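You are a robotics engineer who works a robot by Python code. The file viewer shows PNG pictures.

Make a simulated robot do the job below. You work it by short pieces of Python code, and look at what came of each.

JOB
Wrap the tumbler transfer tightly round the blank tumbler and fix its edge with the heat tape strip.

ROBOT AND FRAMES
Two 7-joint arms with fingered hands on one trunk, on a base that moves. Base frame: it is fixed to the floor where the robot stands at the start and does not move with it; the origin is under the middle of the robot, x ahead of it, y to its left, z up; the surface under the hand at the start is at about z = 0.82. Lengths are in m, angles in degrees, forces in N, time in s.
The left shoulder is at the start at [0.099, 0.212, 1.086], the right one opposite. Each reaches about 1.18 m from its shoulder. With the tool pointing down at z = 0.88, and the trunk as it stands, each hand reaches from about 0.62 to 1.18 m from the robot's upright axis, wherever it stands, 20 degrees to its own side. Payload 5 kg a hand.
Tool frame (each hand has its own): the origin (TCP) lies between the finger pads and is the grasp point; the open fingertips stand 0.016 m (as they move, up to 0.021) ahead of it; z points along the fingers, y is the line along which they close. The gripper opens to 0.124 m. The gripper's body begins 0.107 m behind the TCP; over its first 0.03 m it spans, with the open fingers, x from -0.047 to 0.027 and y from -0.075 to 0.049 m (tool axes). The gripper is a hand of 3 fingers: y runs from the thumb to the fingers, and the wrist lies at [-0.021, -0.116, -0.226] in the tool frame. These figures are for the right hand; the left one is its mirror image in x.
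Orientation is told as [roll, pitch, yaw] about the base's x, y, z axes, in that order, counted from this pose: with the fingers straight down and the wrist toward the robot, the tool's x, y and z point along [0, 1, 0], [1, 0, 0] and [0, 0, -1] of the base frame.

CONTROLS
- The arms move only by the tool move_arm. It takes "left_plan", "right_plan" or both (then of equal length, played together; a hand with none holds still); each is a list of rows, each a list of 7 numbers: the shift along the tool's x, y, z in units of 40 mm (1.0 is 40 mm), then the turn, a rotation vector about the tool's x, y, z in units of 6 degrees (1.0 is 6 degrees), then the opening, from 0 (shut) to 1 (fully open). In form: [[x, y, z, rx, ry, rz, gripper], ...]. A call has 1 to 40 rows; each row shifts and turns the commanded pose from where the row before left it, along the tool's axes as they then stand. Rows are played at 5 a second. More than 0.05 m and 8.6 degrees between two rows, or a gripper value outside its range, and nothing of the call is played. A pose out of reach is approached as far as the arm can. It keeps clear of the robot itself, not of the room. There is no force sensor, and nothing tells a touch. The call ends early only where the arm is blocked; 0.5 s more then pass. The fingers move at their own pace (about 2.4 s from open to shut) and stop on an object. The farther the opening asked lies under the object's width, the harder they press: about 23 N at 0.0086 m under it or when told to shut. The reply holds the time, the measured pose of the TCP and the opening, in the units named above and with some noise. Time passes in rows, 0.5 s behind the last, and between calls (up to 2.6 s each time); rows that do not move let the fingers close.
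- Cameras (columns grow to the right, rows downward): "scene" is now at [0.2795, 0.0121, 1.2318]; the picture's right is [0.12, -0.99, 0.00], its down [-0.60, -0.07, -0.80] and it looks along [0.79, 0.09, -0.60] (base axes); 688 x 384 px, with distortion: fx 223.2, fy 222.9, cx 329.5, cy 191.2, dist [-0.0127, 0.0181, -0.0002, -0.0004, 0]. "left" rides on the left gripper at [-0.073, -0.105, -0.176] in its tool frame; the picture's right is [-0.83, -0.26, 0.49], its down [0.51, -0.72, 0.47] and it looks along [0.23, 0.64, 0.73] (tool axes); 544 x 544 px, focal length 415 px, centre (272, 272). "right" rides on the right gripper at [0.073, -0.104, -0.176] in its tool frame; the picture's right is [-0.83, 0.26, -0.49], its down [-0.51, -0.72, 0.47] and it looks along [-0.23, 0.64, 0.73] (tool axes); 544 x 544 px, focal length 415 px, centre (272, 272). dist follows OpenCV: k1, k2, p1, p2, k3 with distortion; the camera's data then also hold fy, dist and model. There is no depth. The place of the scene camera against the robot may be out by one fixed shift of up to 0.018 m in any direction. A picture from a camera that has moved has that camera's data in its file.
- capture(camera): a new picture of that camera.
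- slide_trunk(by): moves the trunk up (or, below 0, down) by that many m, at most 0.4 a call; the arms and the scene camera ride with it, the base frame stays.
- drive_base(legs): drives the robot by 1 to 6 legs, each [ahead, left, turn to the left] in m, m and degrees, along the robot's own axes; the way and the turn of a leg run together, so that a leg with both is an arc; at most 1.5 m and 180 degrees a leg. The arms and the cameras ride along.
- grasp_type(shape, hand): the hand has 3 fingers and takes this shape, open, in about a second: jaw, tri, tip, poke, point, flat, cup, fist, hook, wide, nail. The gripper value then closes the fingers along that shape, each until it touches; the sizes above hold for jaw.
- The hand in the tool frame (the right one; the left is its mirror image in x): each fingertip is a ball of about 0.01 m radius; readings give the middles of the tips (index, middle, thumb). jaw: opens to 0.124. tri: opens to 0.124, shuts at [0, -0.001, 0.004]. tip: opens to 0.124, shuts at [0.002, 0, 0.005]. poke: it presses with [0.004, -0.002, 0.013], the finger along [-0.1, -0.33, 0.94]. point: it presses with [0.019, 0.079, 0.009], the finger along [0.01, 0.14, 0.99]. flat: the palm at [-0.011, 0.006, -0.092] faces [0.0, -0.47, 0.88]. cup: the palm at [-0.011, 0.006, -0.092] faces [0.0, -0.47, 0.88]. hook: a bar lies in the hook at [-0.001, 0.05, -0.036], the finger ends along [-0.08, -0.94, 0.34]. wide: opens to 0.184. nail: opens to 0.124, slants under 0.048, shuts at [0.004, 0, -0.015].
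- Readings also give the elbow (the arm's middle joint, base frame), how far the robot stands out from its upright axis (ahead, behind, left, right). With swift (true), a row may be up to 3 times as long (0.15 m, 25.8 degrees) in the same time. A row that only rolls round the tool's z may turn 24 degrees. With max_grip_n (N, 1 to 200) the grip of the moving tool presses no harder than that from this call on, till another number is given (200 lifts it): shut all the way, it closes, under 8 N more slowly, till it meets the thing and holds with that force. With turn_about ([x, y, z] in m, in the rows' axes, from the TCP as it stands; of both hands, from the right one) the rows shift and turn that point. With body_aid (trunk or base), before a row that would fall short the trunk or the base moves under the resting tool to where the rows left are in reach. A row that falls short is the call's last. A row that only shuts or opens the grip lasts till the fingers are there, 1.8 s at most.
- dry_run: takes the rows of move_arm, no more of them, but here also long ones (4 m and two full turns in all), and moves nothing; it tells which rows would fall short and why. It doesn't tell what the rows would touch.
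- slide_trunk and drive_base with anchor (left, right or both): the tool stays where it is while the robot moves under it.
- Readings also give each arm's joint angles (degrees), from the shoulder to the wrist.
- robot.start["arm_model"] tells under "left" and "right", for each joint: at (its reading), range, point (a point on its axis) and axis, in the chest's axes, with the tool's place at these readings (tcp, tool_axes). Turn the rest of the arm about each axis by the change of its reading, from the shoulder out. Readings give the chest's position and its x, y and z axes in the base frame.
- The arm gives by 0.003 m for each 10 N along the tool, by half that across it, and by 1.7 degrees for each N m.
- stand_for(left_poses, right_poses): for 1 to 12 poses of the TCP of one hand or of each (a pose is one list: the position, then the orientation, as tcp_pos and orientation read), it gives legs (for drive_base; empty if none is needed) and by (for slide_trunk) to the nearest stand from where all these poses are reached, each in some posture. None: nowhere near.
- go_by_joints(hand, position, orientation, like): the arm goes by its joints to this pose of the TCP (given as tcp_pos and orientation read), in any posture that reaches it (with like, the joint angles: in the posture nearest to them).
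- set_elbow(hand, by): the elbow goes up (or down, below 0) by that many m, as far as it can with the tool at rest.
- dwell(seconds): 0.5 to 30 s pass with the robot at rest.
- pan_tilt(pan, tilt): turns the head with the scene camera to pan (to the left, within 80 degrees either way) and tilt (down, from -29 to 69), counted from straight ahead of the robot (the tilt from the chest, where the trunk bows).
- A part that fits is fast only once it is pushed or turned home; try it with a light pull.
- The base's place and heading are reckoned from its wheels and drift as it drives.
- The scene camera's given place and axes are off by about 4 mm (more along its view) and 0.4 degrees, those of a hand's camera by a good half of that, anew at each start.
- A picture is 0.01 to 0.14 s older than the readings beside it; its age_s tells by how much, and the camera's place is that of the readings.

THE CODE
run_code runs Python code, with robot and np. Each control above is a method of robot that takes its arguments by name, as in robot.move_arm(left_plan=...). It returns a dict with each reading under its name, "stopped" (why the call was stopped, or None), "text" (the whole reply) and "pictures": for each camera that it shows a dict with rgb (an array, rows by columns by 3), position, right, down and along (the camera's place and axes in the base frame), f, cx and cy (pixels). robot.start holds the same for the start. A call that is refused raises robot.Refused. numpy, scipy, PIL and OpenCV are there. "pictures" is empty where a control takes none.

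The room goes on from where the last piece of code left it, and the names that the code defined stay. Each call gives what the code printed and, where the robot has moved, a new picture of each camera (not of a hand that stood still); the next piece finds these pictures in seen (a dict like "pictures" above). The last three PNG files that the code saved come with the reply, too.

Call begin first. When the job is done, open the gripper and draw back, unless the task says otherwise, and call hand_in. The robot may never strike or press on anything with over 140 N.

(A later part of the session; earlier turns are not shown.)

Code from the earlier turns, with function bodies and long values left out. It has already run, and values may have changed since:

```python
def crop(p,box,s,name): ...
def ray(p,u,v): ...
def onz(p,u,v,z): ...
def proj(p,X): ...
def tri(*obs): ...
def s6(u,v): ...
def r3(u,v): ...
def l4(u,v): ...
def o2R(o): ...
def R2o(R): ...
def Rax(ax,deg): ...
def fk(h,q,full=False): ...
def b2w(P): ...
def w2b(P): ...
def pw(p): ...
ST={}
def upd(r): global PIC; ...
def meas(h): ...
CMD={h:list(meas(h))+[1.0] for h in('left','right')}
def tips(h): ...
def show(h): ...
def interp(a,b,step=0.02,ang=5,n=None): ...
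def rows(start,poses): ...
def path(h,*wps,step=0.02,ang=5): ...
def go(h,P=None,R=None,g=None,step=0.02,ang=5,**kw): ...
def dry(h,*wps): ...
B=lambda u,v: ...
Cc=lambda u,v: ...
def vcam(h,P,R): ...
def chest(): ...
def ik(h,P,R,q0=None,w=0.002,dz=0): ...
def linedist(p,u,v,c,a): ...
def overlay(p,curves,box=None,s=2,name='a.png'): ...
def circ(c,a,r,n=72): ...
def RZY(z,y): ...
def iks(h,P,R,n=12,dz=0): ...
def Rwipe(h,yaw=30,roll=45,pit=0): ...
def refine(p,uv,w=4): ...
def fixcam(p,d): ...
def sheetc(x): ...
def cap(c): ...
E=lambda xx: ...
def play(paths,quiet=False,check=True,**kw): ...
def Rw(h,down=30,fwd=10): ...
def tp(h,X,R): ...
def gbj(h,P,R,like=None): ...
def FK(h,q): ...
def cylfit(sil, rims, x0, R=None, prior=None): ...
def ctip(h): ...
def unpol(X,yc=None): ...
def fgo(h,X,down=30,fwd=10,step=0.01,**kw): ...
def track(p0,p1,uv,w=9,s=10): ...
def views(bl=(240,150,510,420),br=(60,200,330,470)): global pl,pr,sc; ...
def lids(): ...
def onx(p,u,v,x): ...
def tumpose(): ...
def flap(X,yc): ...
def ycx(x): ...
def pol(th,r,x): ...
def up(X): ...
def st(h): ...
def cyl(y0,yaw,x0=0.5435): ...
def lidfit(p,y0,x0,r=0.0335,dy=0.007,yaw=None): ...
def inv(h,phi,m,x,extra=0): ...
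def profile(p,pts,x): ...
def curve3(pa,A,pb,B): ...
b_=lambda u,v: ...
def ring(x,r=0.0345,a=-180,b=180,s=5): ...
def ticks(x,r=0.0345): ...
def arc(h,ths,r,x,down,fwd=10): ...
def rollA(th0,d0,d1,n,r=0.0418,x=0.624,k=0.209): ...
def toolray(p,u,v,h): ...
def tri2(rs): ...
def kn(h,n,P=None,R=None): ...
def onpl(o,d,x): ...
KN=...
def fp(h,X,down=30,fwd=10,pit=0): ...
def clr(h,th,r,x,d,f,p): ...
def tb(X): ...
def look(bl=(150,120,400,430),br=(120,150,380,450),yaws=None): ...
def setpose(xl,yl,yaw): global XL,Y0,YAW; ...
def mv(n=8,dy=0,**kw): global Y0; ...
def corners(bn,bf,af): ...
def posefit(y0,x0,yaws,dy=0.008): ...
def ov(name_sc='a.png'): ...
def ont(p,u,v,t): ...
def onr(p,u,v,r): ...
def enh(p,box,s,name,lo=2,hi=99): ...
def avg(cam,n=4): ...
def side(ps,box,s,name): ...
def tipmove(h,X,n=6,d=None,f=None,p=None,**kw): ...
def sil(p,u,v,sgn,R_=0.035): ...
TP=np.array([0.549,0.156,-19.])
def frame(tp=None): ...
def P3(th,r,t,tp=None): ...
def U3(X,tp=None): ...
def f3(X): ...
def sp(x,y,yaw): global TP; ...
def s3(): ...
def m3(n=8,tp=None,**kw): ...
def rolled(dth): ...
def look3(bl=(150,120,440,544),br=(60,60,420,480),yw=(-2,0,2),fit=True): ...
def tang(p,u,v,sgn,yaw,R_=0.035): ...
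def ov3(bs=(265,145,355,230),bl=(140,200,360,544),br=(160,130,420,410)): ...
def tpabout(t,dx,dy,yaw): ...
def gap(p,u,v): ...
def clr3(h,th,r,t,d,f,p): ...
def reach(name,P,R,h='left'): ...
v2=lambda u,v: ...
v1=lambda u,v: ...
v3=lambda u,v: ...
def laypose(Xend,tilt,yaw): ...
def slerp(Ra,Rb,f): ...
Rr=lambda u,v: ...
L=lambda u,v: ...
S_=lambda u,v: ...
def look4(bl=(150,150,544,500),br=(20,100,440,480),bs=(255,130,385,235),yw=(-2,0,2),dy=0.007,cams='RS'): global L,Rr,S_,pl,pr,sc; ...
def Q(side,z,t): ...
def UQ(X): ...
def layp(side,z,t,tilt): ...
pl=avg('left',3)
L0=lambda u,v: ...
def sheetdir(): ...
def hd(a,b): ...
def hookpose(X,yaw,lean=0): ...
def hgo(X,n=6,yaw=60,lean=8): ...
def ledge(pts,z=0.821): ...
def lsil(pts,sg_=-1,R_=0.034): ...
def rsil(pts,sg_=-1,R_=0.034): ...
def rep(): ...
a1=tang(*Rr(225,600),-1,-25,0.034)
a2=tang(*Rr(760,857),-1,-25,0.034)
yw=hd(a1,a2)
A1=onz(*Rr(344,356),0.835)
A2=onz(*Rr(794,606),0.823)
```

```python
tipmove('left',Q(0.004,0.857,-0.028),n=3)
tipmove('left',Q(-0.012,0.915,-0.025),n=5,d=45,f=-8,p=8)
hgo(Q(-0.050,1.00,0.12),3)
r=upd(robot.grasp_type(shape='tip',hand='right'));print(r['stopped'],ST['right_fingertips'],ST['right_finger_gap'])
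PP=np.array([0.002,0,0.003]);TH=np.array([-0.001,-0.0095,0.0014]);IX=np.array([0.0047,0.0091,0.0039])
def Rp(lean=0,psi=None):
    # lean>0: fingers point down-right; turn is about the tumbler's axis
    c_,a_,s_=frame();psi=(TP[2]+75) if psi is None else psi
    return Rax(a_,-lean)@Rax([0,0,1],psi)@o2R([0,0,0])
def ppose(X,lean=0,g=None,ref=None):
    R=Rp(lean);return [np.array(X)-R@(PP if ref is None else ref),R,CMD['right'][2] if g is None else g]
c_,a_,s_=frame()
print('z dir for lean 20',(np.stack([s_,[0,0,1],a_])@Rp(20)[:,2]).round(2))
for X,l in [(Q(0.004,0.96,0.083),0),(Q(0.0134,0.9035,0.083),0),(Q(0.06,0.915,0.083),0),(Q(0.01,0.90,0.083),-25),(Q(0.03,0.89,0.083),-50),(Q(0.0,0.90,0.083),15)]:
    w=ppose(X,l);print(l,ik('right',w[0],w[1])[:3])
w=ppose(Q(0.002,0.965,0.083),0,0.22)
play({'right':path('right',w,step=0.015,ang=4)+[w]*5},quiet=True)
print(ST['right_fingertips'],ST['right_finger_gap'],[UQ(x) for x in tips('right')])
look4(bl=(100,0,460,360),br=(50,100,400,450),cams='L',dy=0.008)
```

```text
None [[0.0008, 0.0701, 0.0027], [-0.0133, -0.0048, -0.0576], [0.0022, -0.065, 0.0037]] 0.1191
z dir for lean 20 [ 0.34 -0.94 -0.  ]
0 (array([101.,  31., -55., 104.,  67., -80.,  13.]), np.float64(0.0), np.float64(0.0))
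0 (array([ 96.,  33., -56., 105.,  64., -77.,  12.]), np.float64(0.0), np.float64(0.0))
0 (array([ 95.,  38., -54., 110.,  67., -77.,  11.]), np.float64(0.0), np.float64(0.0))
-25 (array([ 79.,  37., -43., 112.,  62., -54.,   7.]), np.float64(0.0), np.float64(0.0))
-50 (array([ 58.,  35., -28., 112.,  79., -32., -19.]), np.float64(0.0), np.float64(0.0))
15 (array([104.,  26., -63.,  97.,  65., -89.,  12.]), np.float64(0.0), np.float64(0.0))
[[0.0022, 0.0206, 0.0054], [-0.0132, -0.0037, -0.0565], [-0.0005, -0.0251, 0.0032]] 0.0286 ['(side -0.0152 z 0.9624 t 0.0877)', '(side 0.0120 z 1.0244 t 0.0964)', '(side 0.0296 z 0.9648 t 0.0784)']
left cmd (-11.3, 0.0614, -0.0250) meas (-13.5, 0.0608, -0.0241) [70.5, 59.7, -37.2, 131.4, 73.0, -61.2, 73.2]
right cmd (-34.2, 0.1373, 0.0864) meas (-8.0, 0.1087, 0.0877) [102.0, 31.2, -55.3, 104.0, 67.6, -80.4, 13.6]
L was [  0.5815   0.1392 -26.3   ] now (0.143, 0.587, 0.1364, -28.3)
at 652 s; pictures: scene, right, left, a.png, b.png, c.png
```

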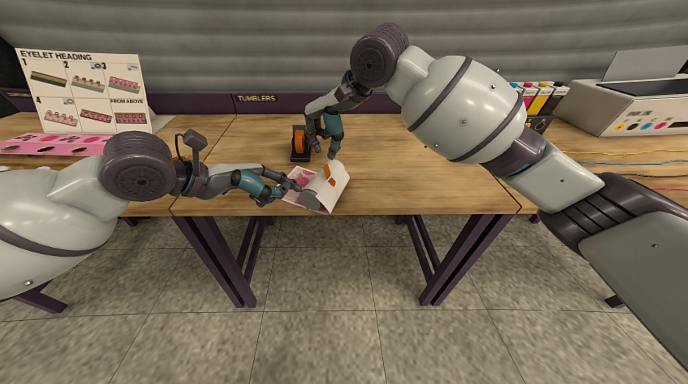

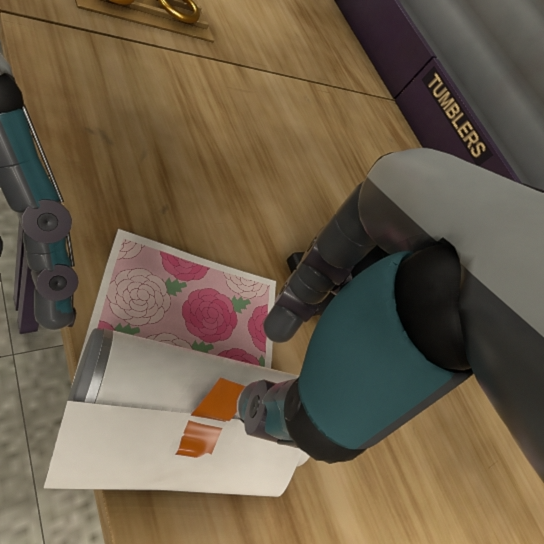

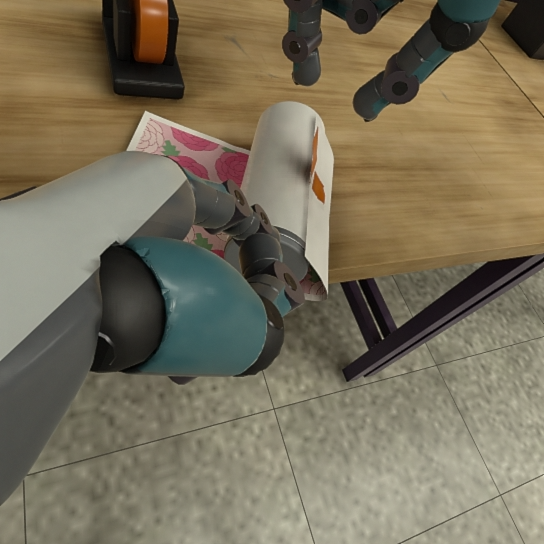

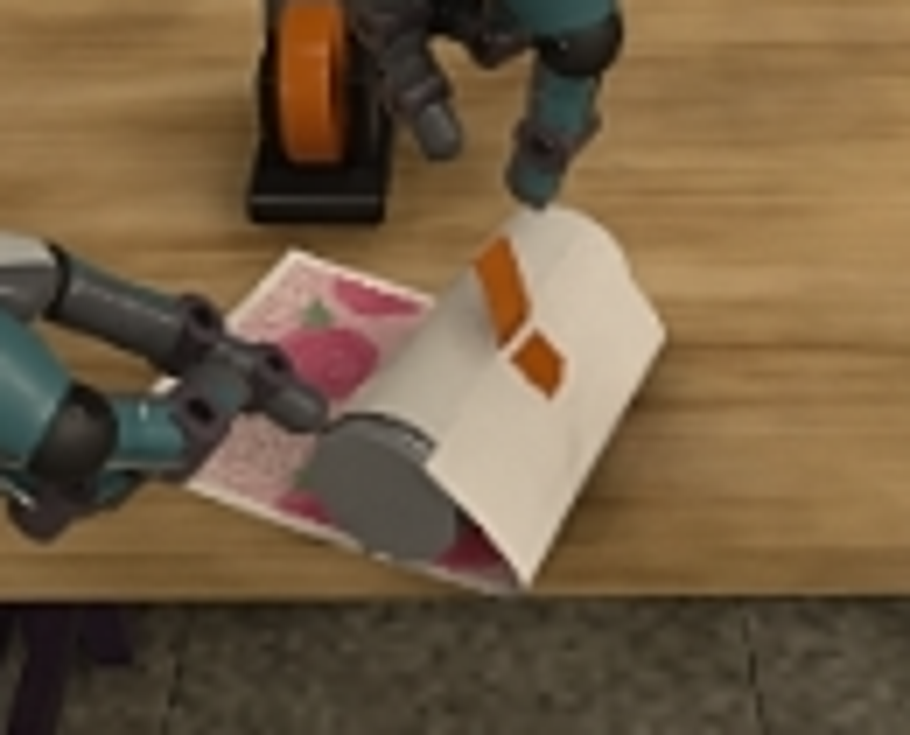

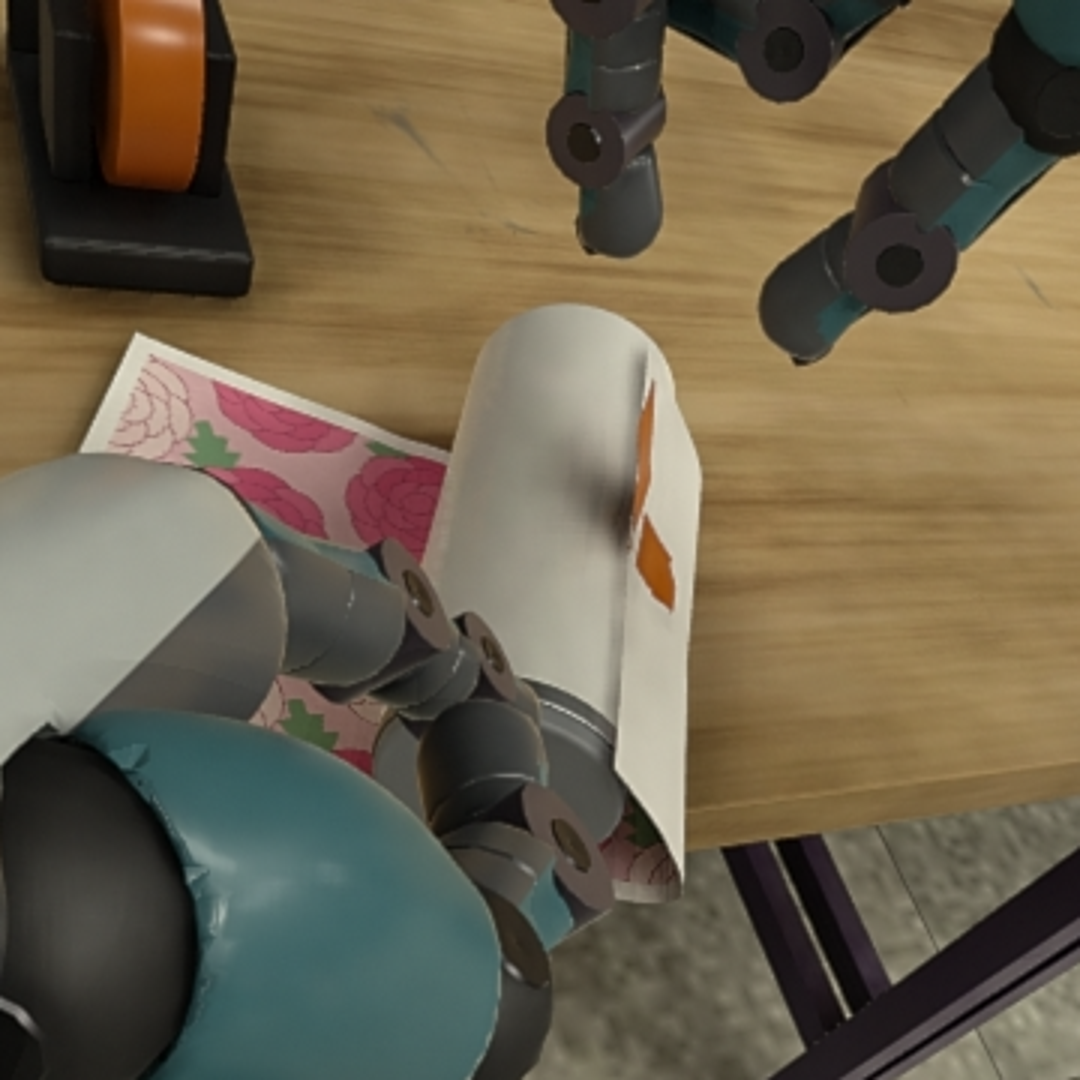

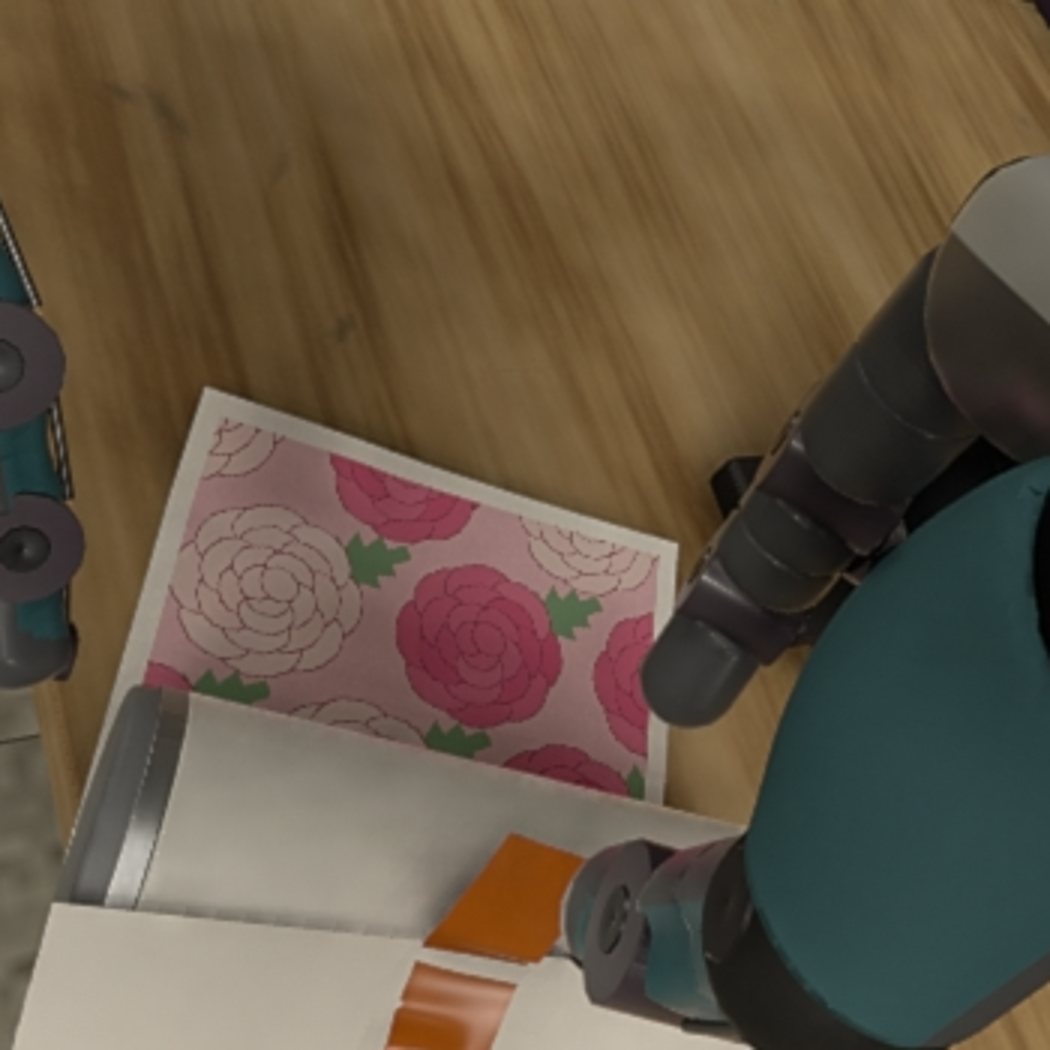

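```python
for nm,obs in [('tab near',[Rr(512,833),S_(475,263)]),('tab far',[L(655,381),S_(502,236)]),('root near',[Rr(424,946),L(631,548),S_(504,346)]),('root far',[Rr(540,962),L(649,490),S_(531,316)]),('idx',[L(620,217),Rr(690,675),S_(438,138)]),('thumb',[L(800,318),S_(533,183)]),('B near',[Rr(52,903),L(616,771)])]:
    X,e=tri(*obs);print(nm,UQ(X),f3(X),e)
print(rsil([(200,695),(735,822)]),lsil([(428,552),(478,365)]),f3(onr(*Rr(168,800),0.034)))
print(UQ(ont(*L(655,381),0.095)),UQ(ont(*L(637,440),0.072)),UQ(ont(*L(631,548),0.072)))
```

```text
tab near (side 0.0058 z 0.9216 t 0.0735) (5.0, 0.0671, 0.0735) [0.0002, 0.0002]
tab far (side 0.0080 z 0.9243 t 0.0927) (6.5, 0.0700, 0.0927) [0.0011, 0.0011]
root near (side 0.0194 z 0.8871 t 0.0713) (31.0, 0.0376, 0.0713) [0.0019, 0.0021, 0.0005]
root far (side 0.0205 z 0.8875 t 0.0958) (32.1, 0.0386, 0.0958) [0.0006, 0.0018, 0.0024]
idx (side -0.0164 z 0.9637 t 0.0891) (-8.6, 0.1102, 0.0891) [0.0011, 0.0012, 0.0009]
thumb (side 0.0286 z 0.9639 t 0.0769) (14.7, 0.1128, 0.0769) [0.0008, 0.0008]
B near (side 0.0231 z 0.8842 t -0.0011) (38.1, 0.0374, -0.0011) [0.0008, 0.0008]
(-26.6, '(side 0.0017 z 0.8548 t 0.0164)', '(side 0.0024 z 0.8548 t 0.1583)') (-26.6, '(side 0.0008 z 0.8548 t 0.0823)', '(side 0.0012 z 0.8548 t 0.1733)') (3.4, 0.0340, 0.0133)
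(side 0.0082 z 0.9241 t 0.0950) (side 0.0060 z 0.9224 t 0.0720) (side 0.0179 z 0.8885 t 0.0720)
at 652 s; pictures: none, as the robot has not moved
```

```python
sp(0.5812,0.1380,-26.6)
clr3('left',-6,0.041,0.045,45,-8,8)
tipmove('left',P3(-7,0.056,0.045),n=6)
m3(4,left=(-4,0.0415,0.045))
def pgo(X,lean=0,g=None,step=0.005,ang=3,ref=None,**kw):
    w=ppose(X,lean,g,ref);play({'right':path('right',w,step=step,ang=ang)},quiet=True,**kw)
pgo(Q(0.000,0.930,0.083),step=0.008)
pgo(Q(0.0105,0.9040,0.083))
print([UQ(x) for x in tips('right')])
look4(bl=(180,30,460,360),br=(100,200,400,480),cams='',dy=0.008)
```

```text
left (-6, 0.045, 45, -8, 8) ['PIP(-37.0, 0.0650, -0.0131)', 'thumb(-9.4, 0.0755, 0.0069)'] (array([ 75.,  51., -41., 123.,  70., -64.,  72.]), np.float64(0.0), np.float64(0.0))
['(side -0.0110 z 0.9023 t 0.0891)', '(side 0.0207 z 0.9638 t 0.0962)', '(side 0.0370 z 0.9047 t 0.0781)']
left cmd (-4.0, 0.0415, 0.0450) meas (-7.7, 0.0436, 0.0461) [74.5, 50.3, -40.9, 123.3, 68.4, -63.6, 71.5]
right cmd (-52.5, 0.0865, 0.0864) meas (-13.0, 0.0487, 0.0891) [97.3, 33.3, -57.1, 105.5, 64.3, -76.2, 13.2]
at 658 s; pictures: scene, right, left, a.png, b.png, c.png
```

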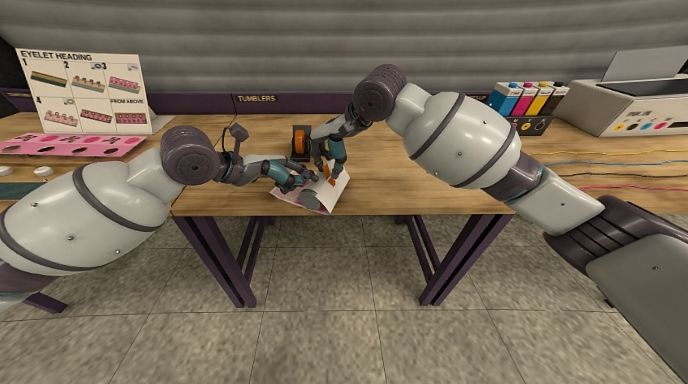

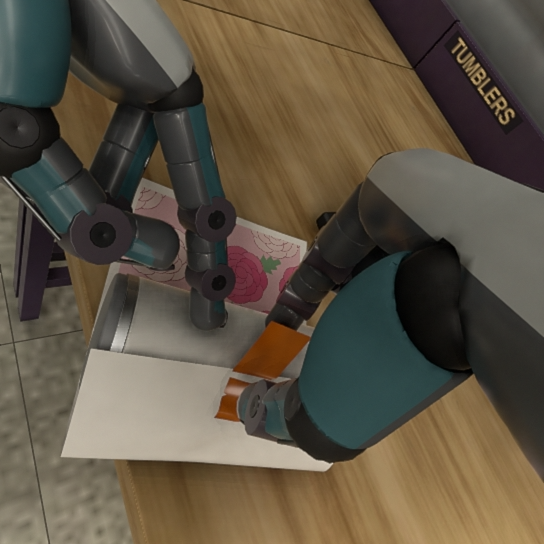

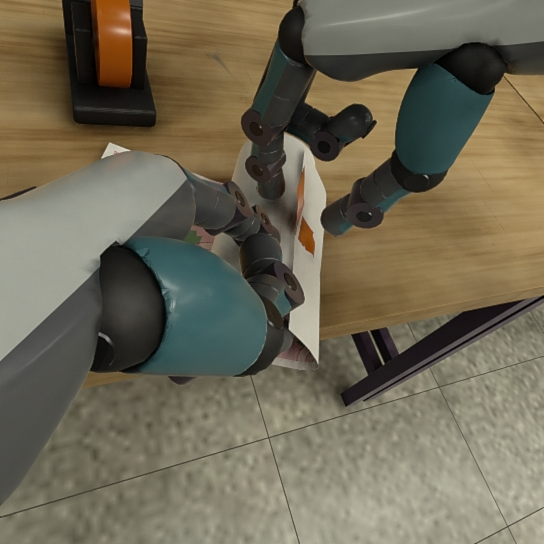

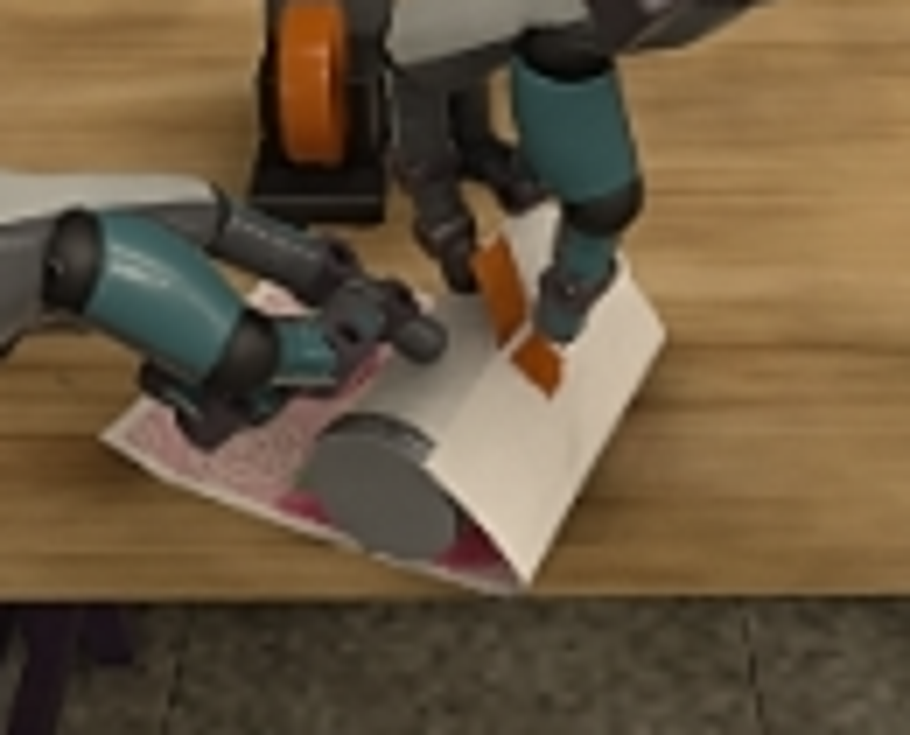

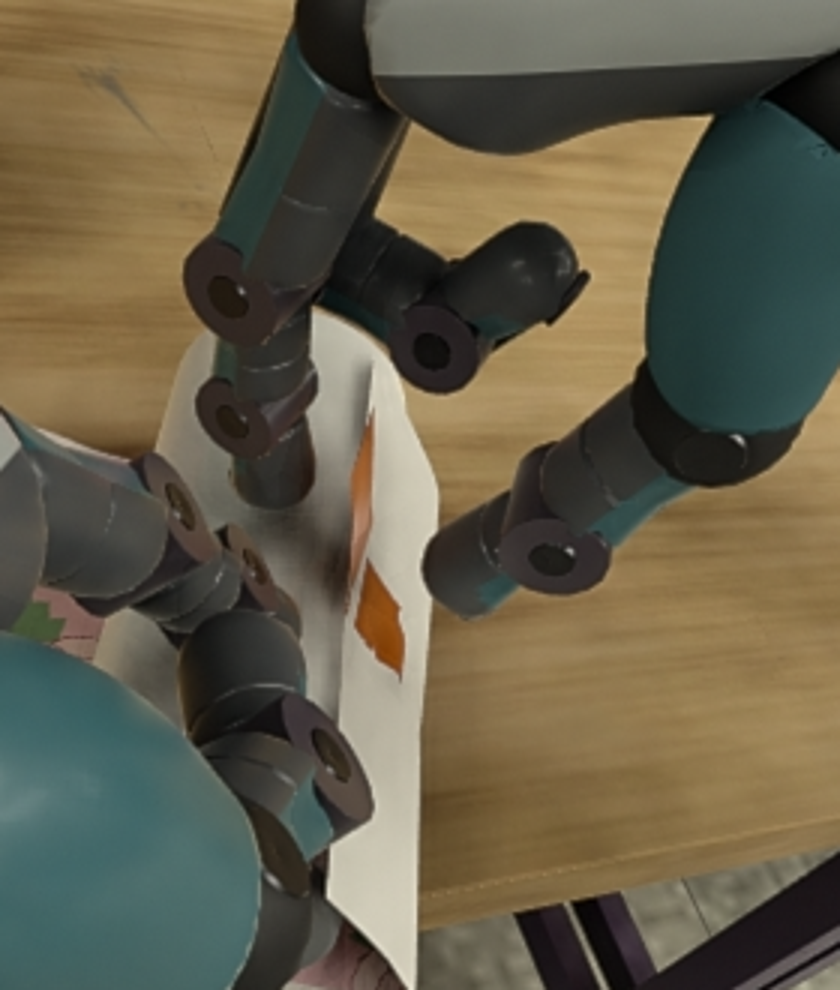

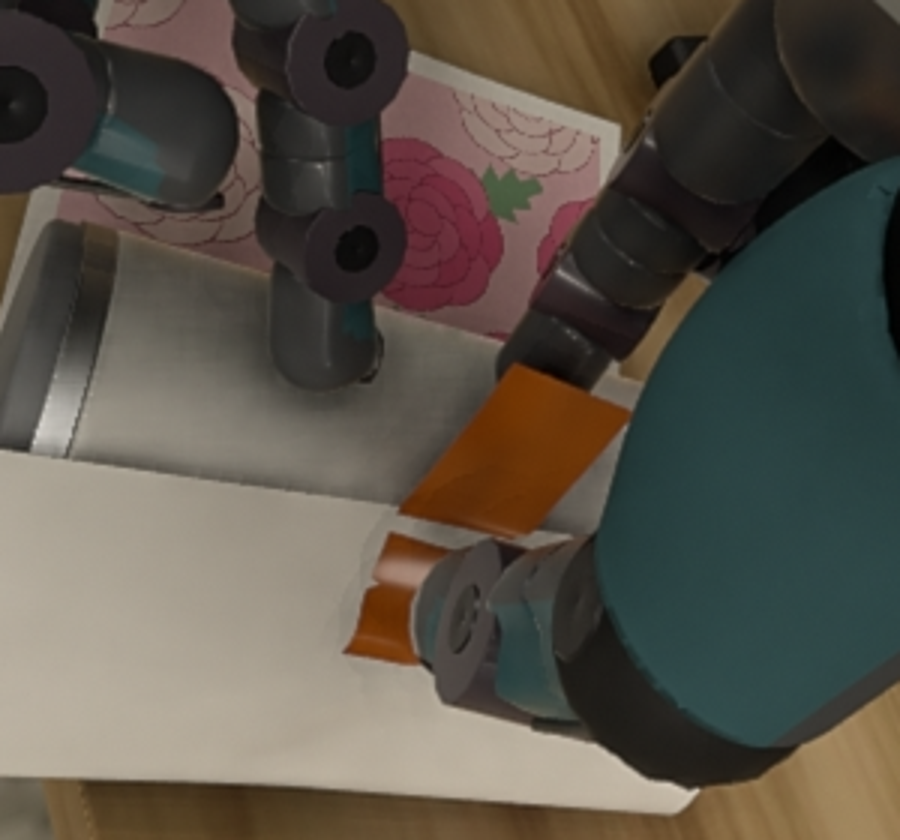

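```python
ps=[ppose(Q(0.0105+0.003*s,0.9040,0.083),0,0.22*(1-s)) for s in np.linspace(0,1,6)[1:]]
play({'right':ps+[ps[-1]]*4},quiet=True,max_grip_n=12)
print([UQ(x) for x in tips('right')],ST['right_fingertips'],ST['right_finger_gap'])
look4(bl=(200,80,420,320),br=(150,250,380,460),cams='',dy=0.008)
```

```text
['(side 0.0081 z 0.9013 t 0.0834)', '(side 0.0234 z 0.9722 t 0.0972)', '(side 0.0257 z 0.9021 t 0.0824)'] [[0.0034, 0.0064, 0.0057], [-0.0138, -0.0051, -0.0652], [-0.0003, -0.0108, 0.005]] 0.0
left cmd (-4.0, 0.0415, 0.0450) meas (-7.7, 0.0435, 0.0464) [74.5, 50.3, -41.0, 123.3, 68.4, -63.6, 71.5]
right cmd (-51.3, 0.0841, 0.0864) meas (9.9, 0.0472, 0.0834) [97.2, 33.6, -56.9, 105.6, 64.4, -76.2, 13.1]
at 662 s; pictures: scene, right, a.png, b.png, c.png
```

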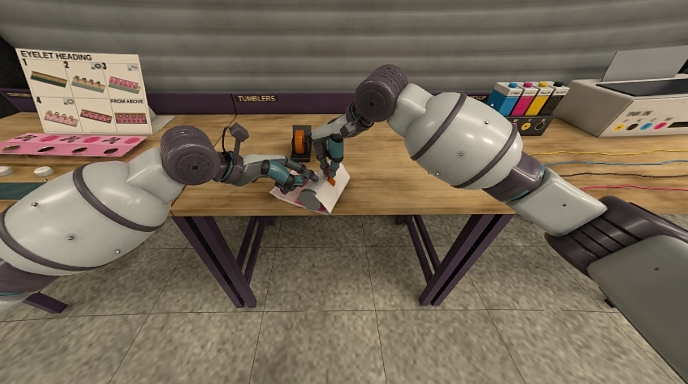

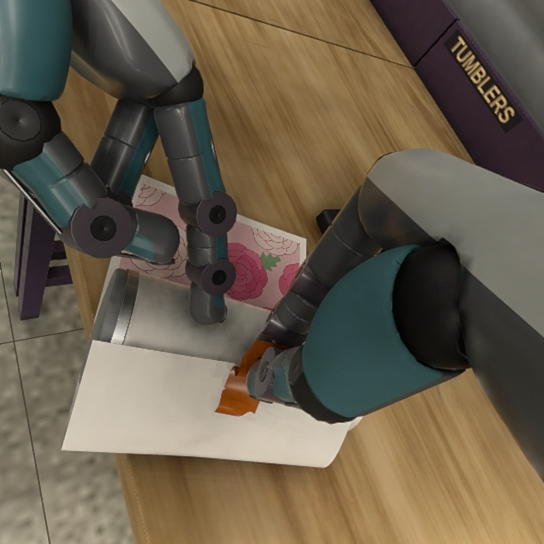

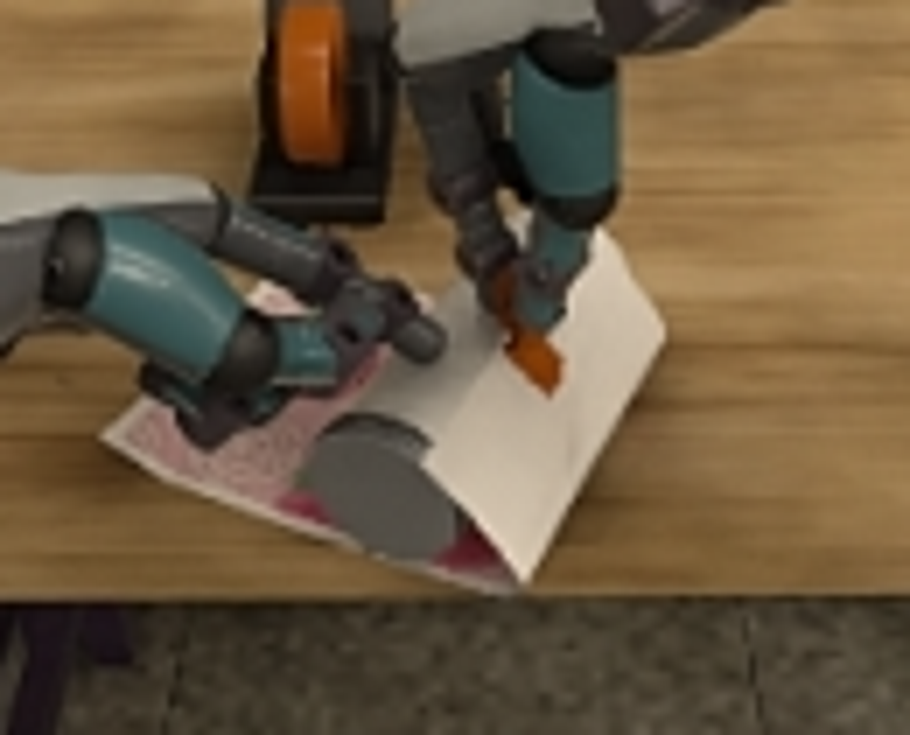

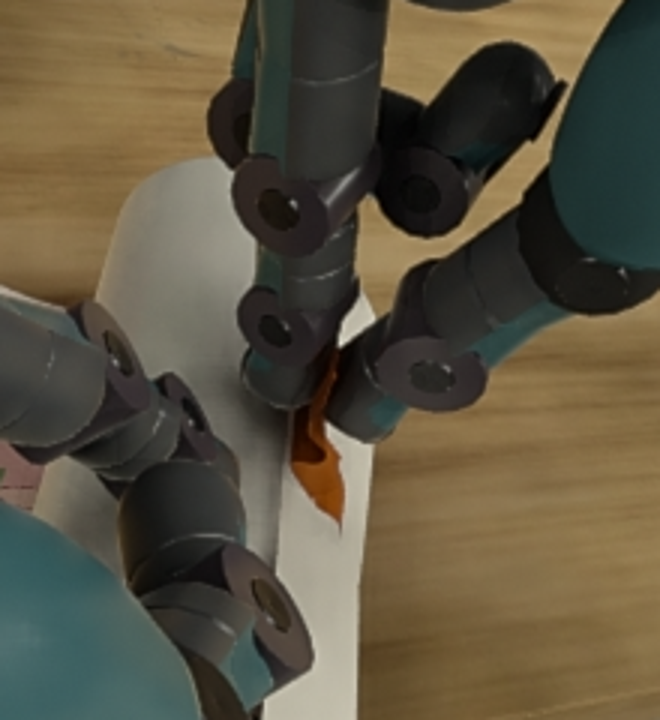

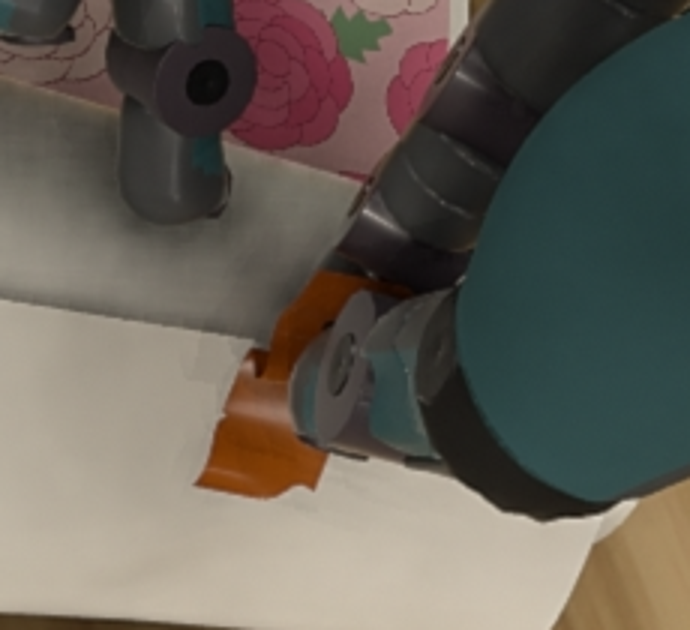

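```python
IX=np.array([0.0034,0.0064,0.0057]);TH=np.array([-0.0003,-0.0108,0.005]);PP=(IX+TH)/2
def cpp(ref=None): return CMD['right'][0]+CMD['right'][1]@(PP if ref is None else ref)
print(UQ(cpp()))
pgo(Q(0.023,0.915,0.083),step=0.002)
print([UQ(x) for x in tips('right')])
look4(bl=(200,80,420,400),br=(50,250,400,500),cams='',dy=0.008)
```

```text
(side 0.0157 z 0.9017 t 0.0829)
['(side 0.0167 z 0.9147 t 0.0846)', '(side 0.0298 z 0.9913 t 0.0985)', '(side 0.0342 z 0.9155 t 0.0837)']
left cmd (-4.0, 0.0415, 0.0450) meas (-5.8, 0.0435, 0.0450) [74.5, 50.3, -40.9, 123.4, 68.4, -63.6, 71.5]
right cmd (-41.5, 0.0881, 0.0865) meas (15.6, 0.0622, 0.0846) [97.8, 34.2, -56.2, 106.3, 65.5, -77.1, 13.1]
at 664 s; pictures: scene, right, a.png, b.png, c.png
```

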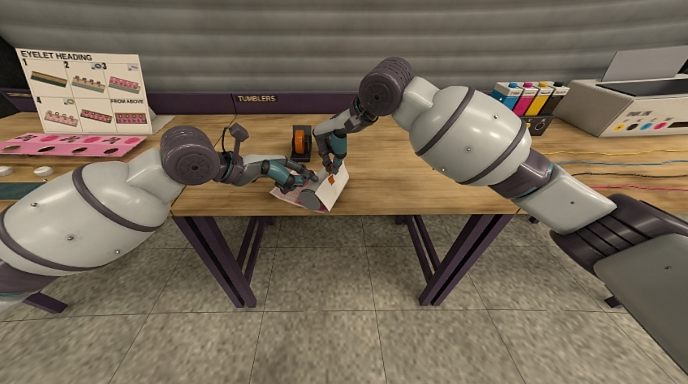

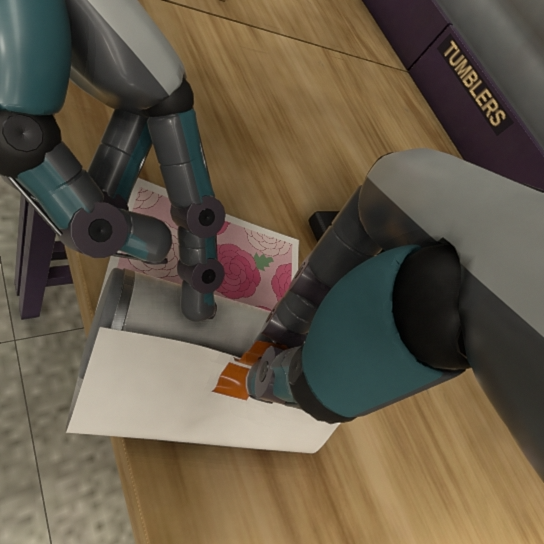

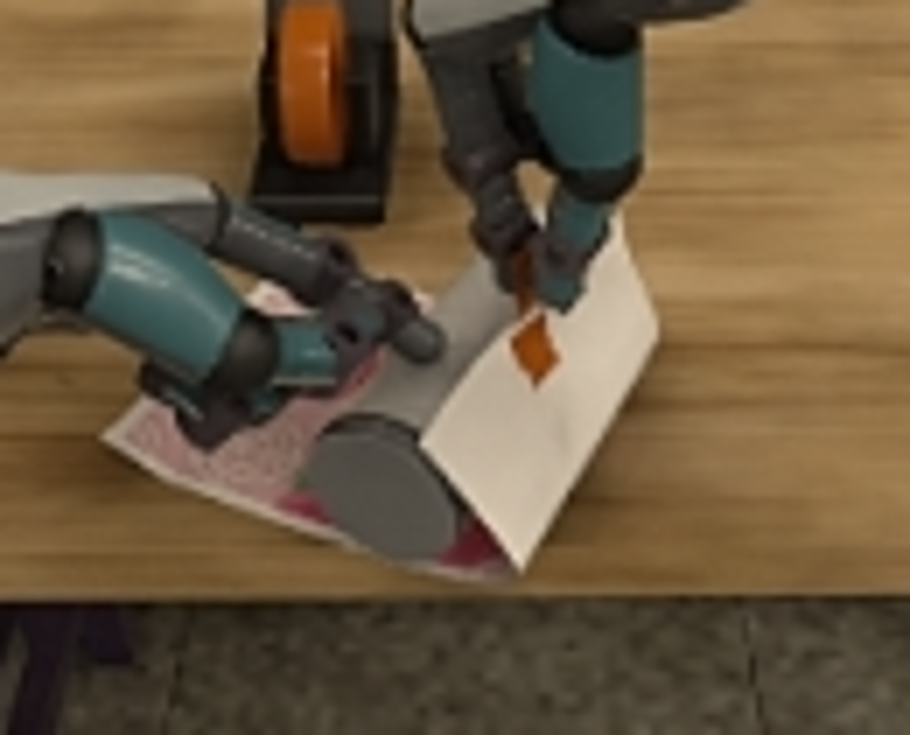

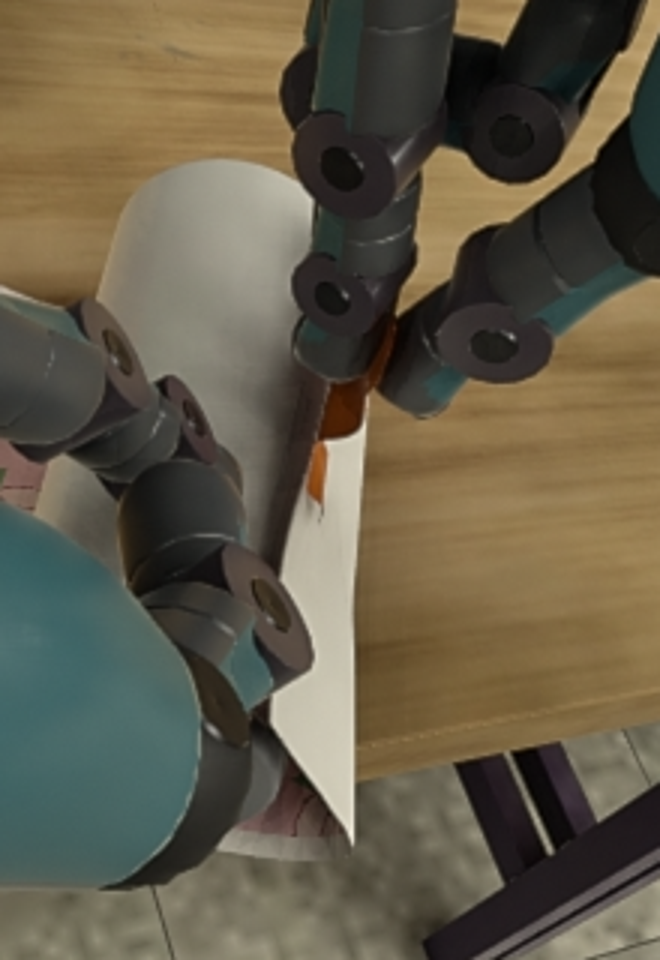

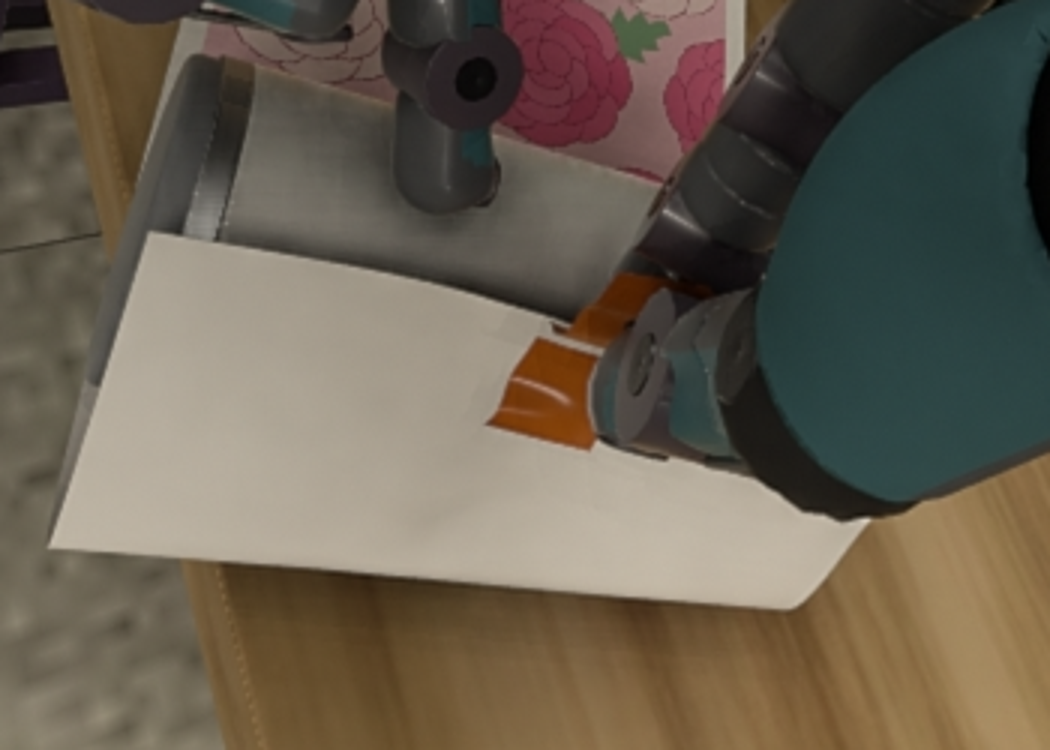

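```python
pgo(Q(0.045,0.916,0.083),step=0.005)
pgo(Q(0.068,0.911,0.083),step=0.005)
print([UQ(x) for x in tips('right')])
look4(bl=(200,80,480,420),br=(0,200,420,520),cams='',dy=0.008)
```

```text
['(side 0.0605 z 0.9111 t 0.0819)', '(side 0.0736 z 0.9877 t 0.0958)', '(side 0.0780 z 0.9119 t 0.0809)']
left cmd (-4.0, 0.0415, 0.0450) meas (-8.5, 0.0443, 0.0463) [74.6, 50.3, -40.9, 123.4, 68.4, -63.6, 71.5]
right cmd (-12.2, 0.0634, 0.0865) meas (47.1, 0.0826, 0.0819) [96.4, 39.6, -55.1, 110.5, 67.6, -76.4, 12.5]
at 668 s; pictures: scene, right, a.png, b.png, c.png
```

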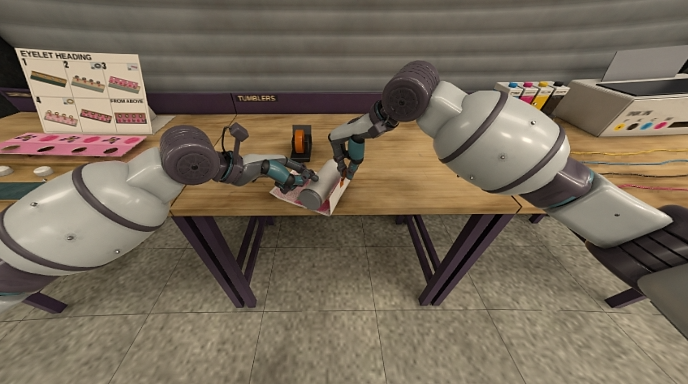

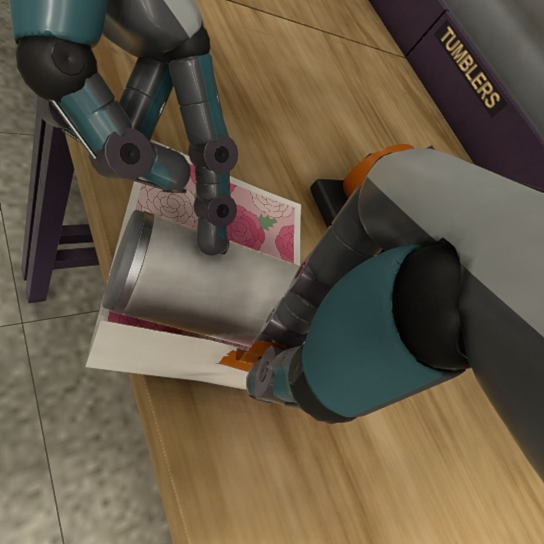

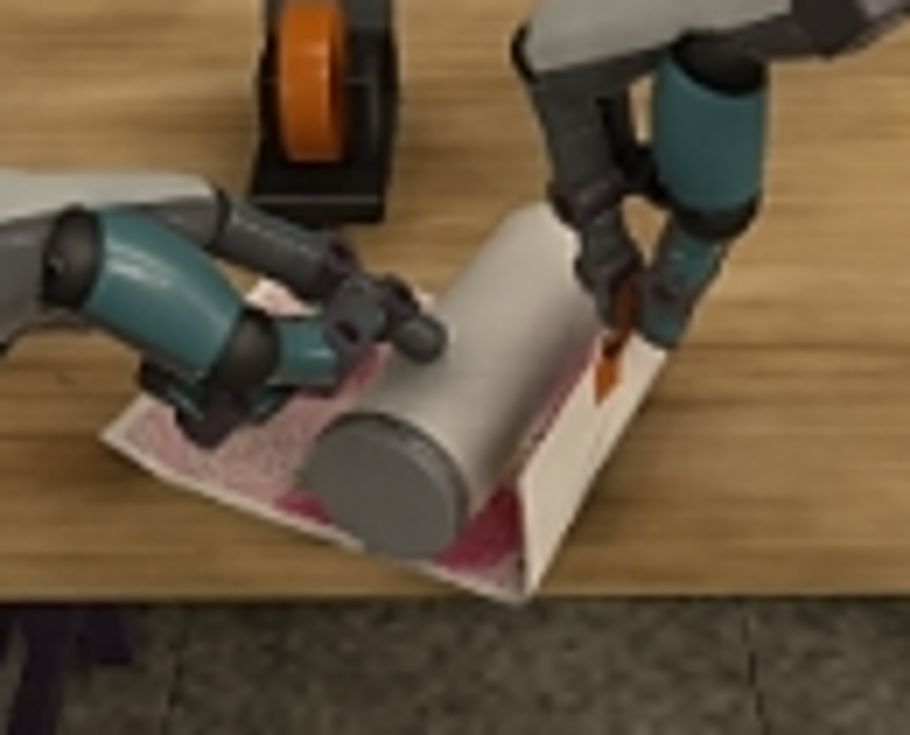

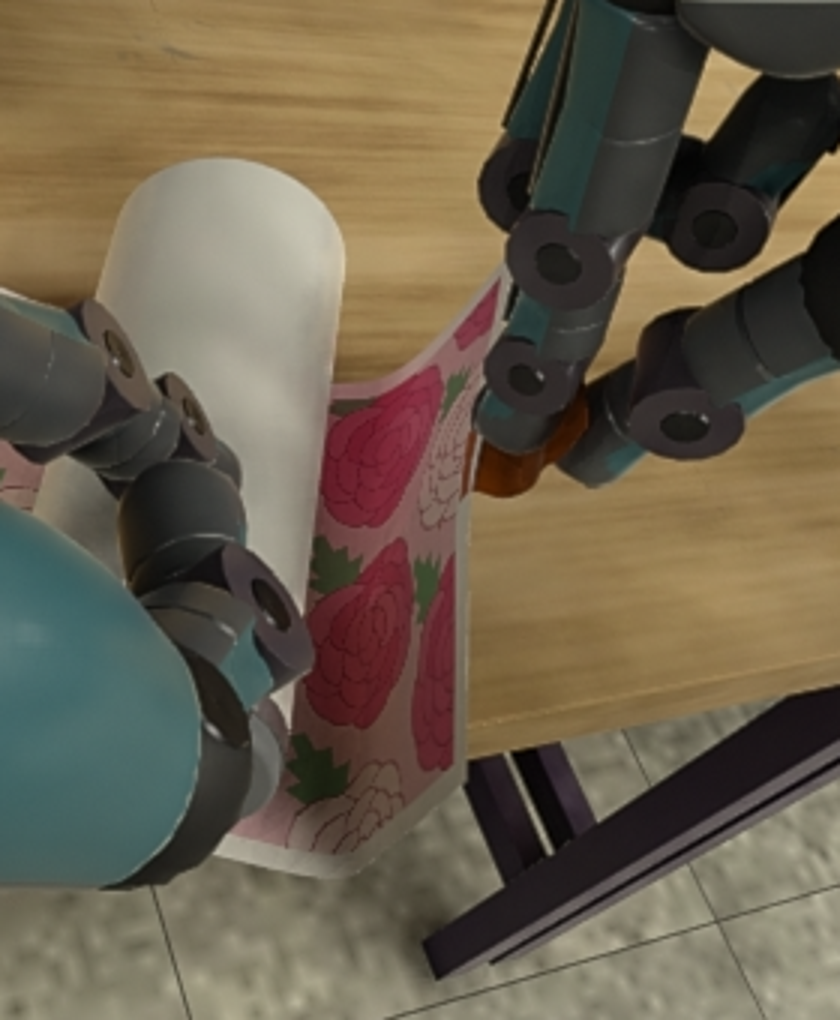

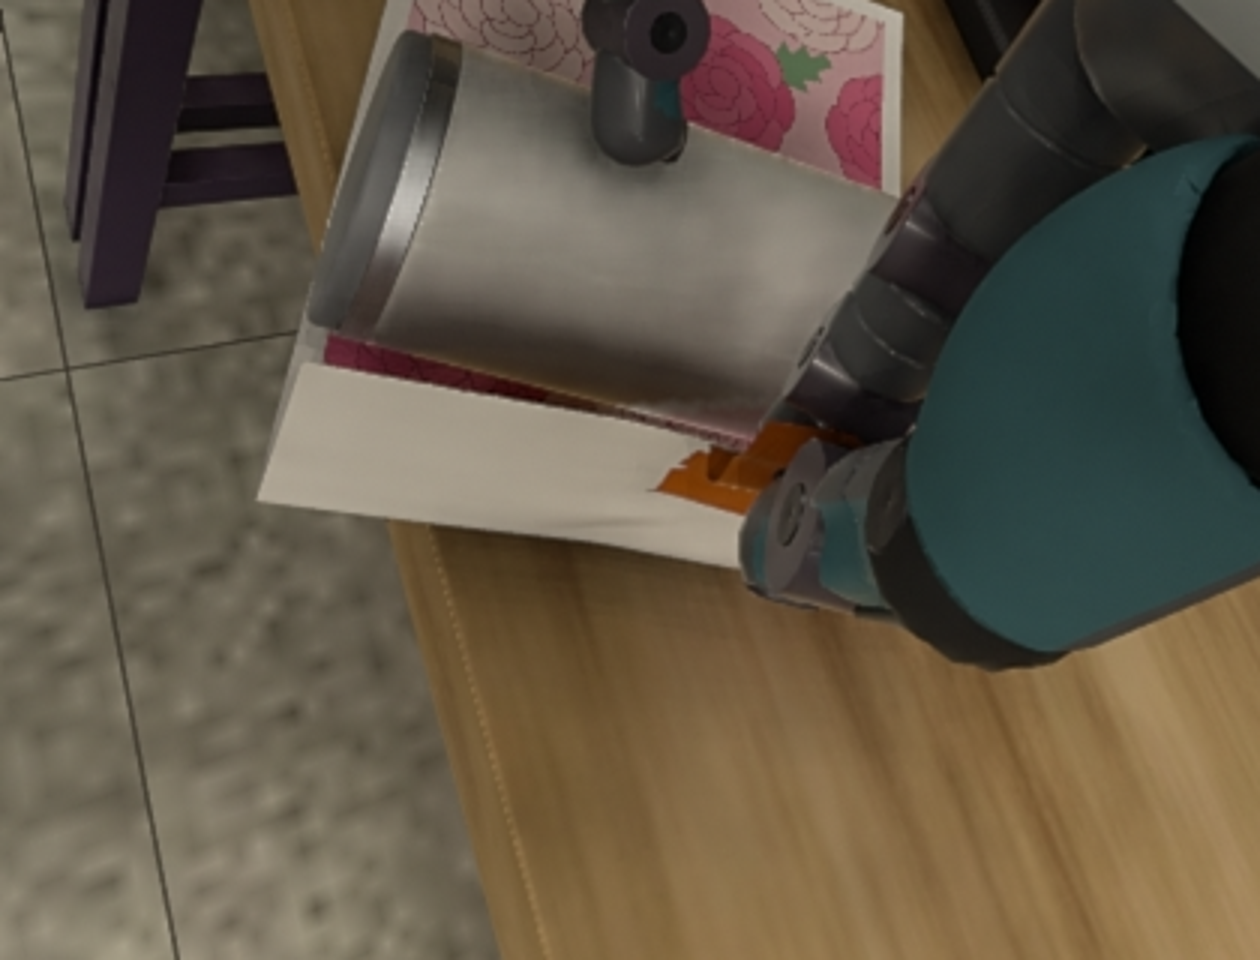

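```python
for nm,obs in [('B near',[Rr(302,362),L(467,783),S_(520,487)]),('crease near',[Rr(257,500),L(345,876),S_(524,602)])]:
    X,e=tri(*obs);print(nm,UQ(X),f3(X),e)
m3(4,left=(-4.5,0.050,0.045))
tipmove('left',Q(-0.03,0.915,0.04),n=3)
tipmove('left',Q(-0.165,0.875,0.018),n=9,d=46,f=-6,p=8)
tipmove('left',Q(-0.163,0.8305,0.016),n=5)
print(UQ(tips('left')[0]),[(n,UQ(kn('left',n))) for n in KN],ST['left_joint angles'])
look4(bl=(200,50,544,400),br=(0,50,420,450),cams='S',dy=0.02)
```

```text
B near (side 0.0609 z 0.8920 t -0.0013) (58.6, 0.0714, -0.0013) [0.0003, 0.0024, 0.0022]
crease near (side 0.0618 z 0.8253 t 0.0025) (115.5, 0.0685, 0.0025) [0.0011, 0.0022, 0.0021]
(side -0.1673 z 0.8327 t 0.0191) [('PIP', '(side -0.1999 z 0.8452 t -0.0409)'), ('DIP', '(side -0.1905 z 0.8629 t -0.0794)'), ('thumb', '(side -0.1726 z 0.8669 t -0.0206)'), ('TJ', '(side -0.1603 z 0.8822 t -0.0391)')] [65.9, 61.2, -35.8, 111.5, 82.5, -54.4, 48.7]
left cmd (-98.5, 0.1648, 0.0160) meas (-97.5, 0.1687, 0.0191) [65.9, 61.2, -35.8, 111.5, 82.5, -54.4, 48.7]
right cmd (-12.2, 0.0634, 0.0865) meas (47.1, 0.0824, 0.0820) [96.3, 39.6, -55.1, 110.5, 67.5, -76.3, 12.5]
S was [  0.5812   0.138  -26.6   ] now (0.061, 0.5787, 0.1392, -24.6)
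at 673 s; pictures: scene, left, a.png, b.png, c.png
```

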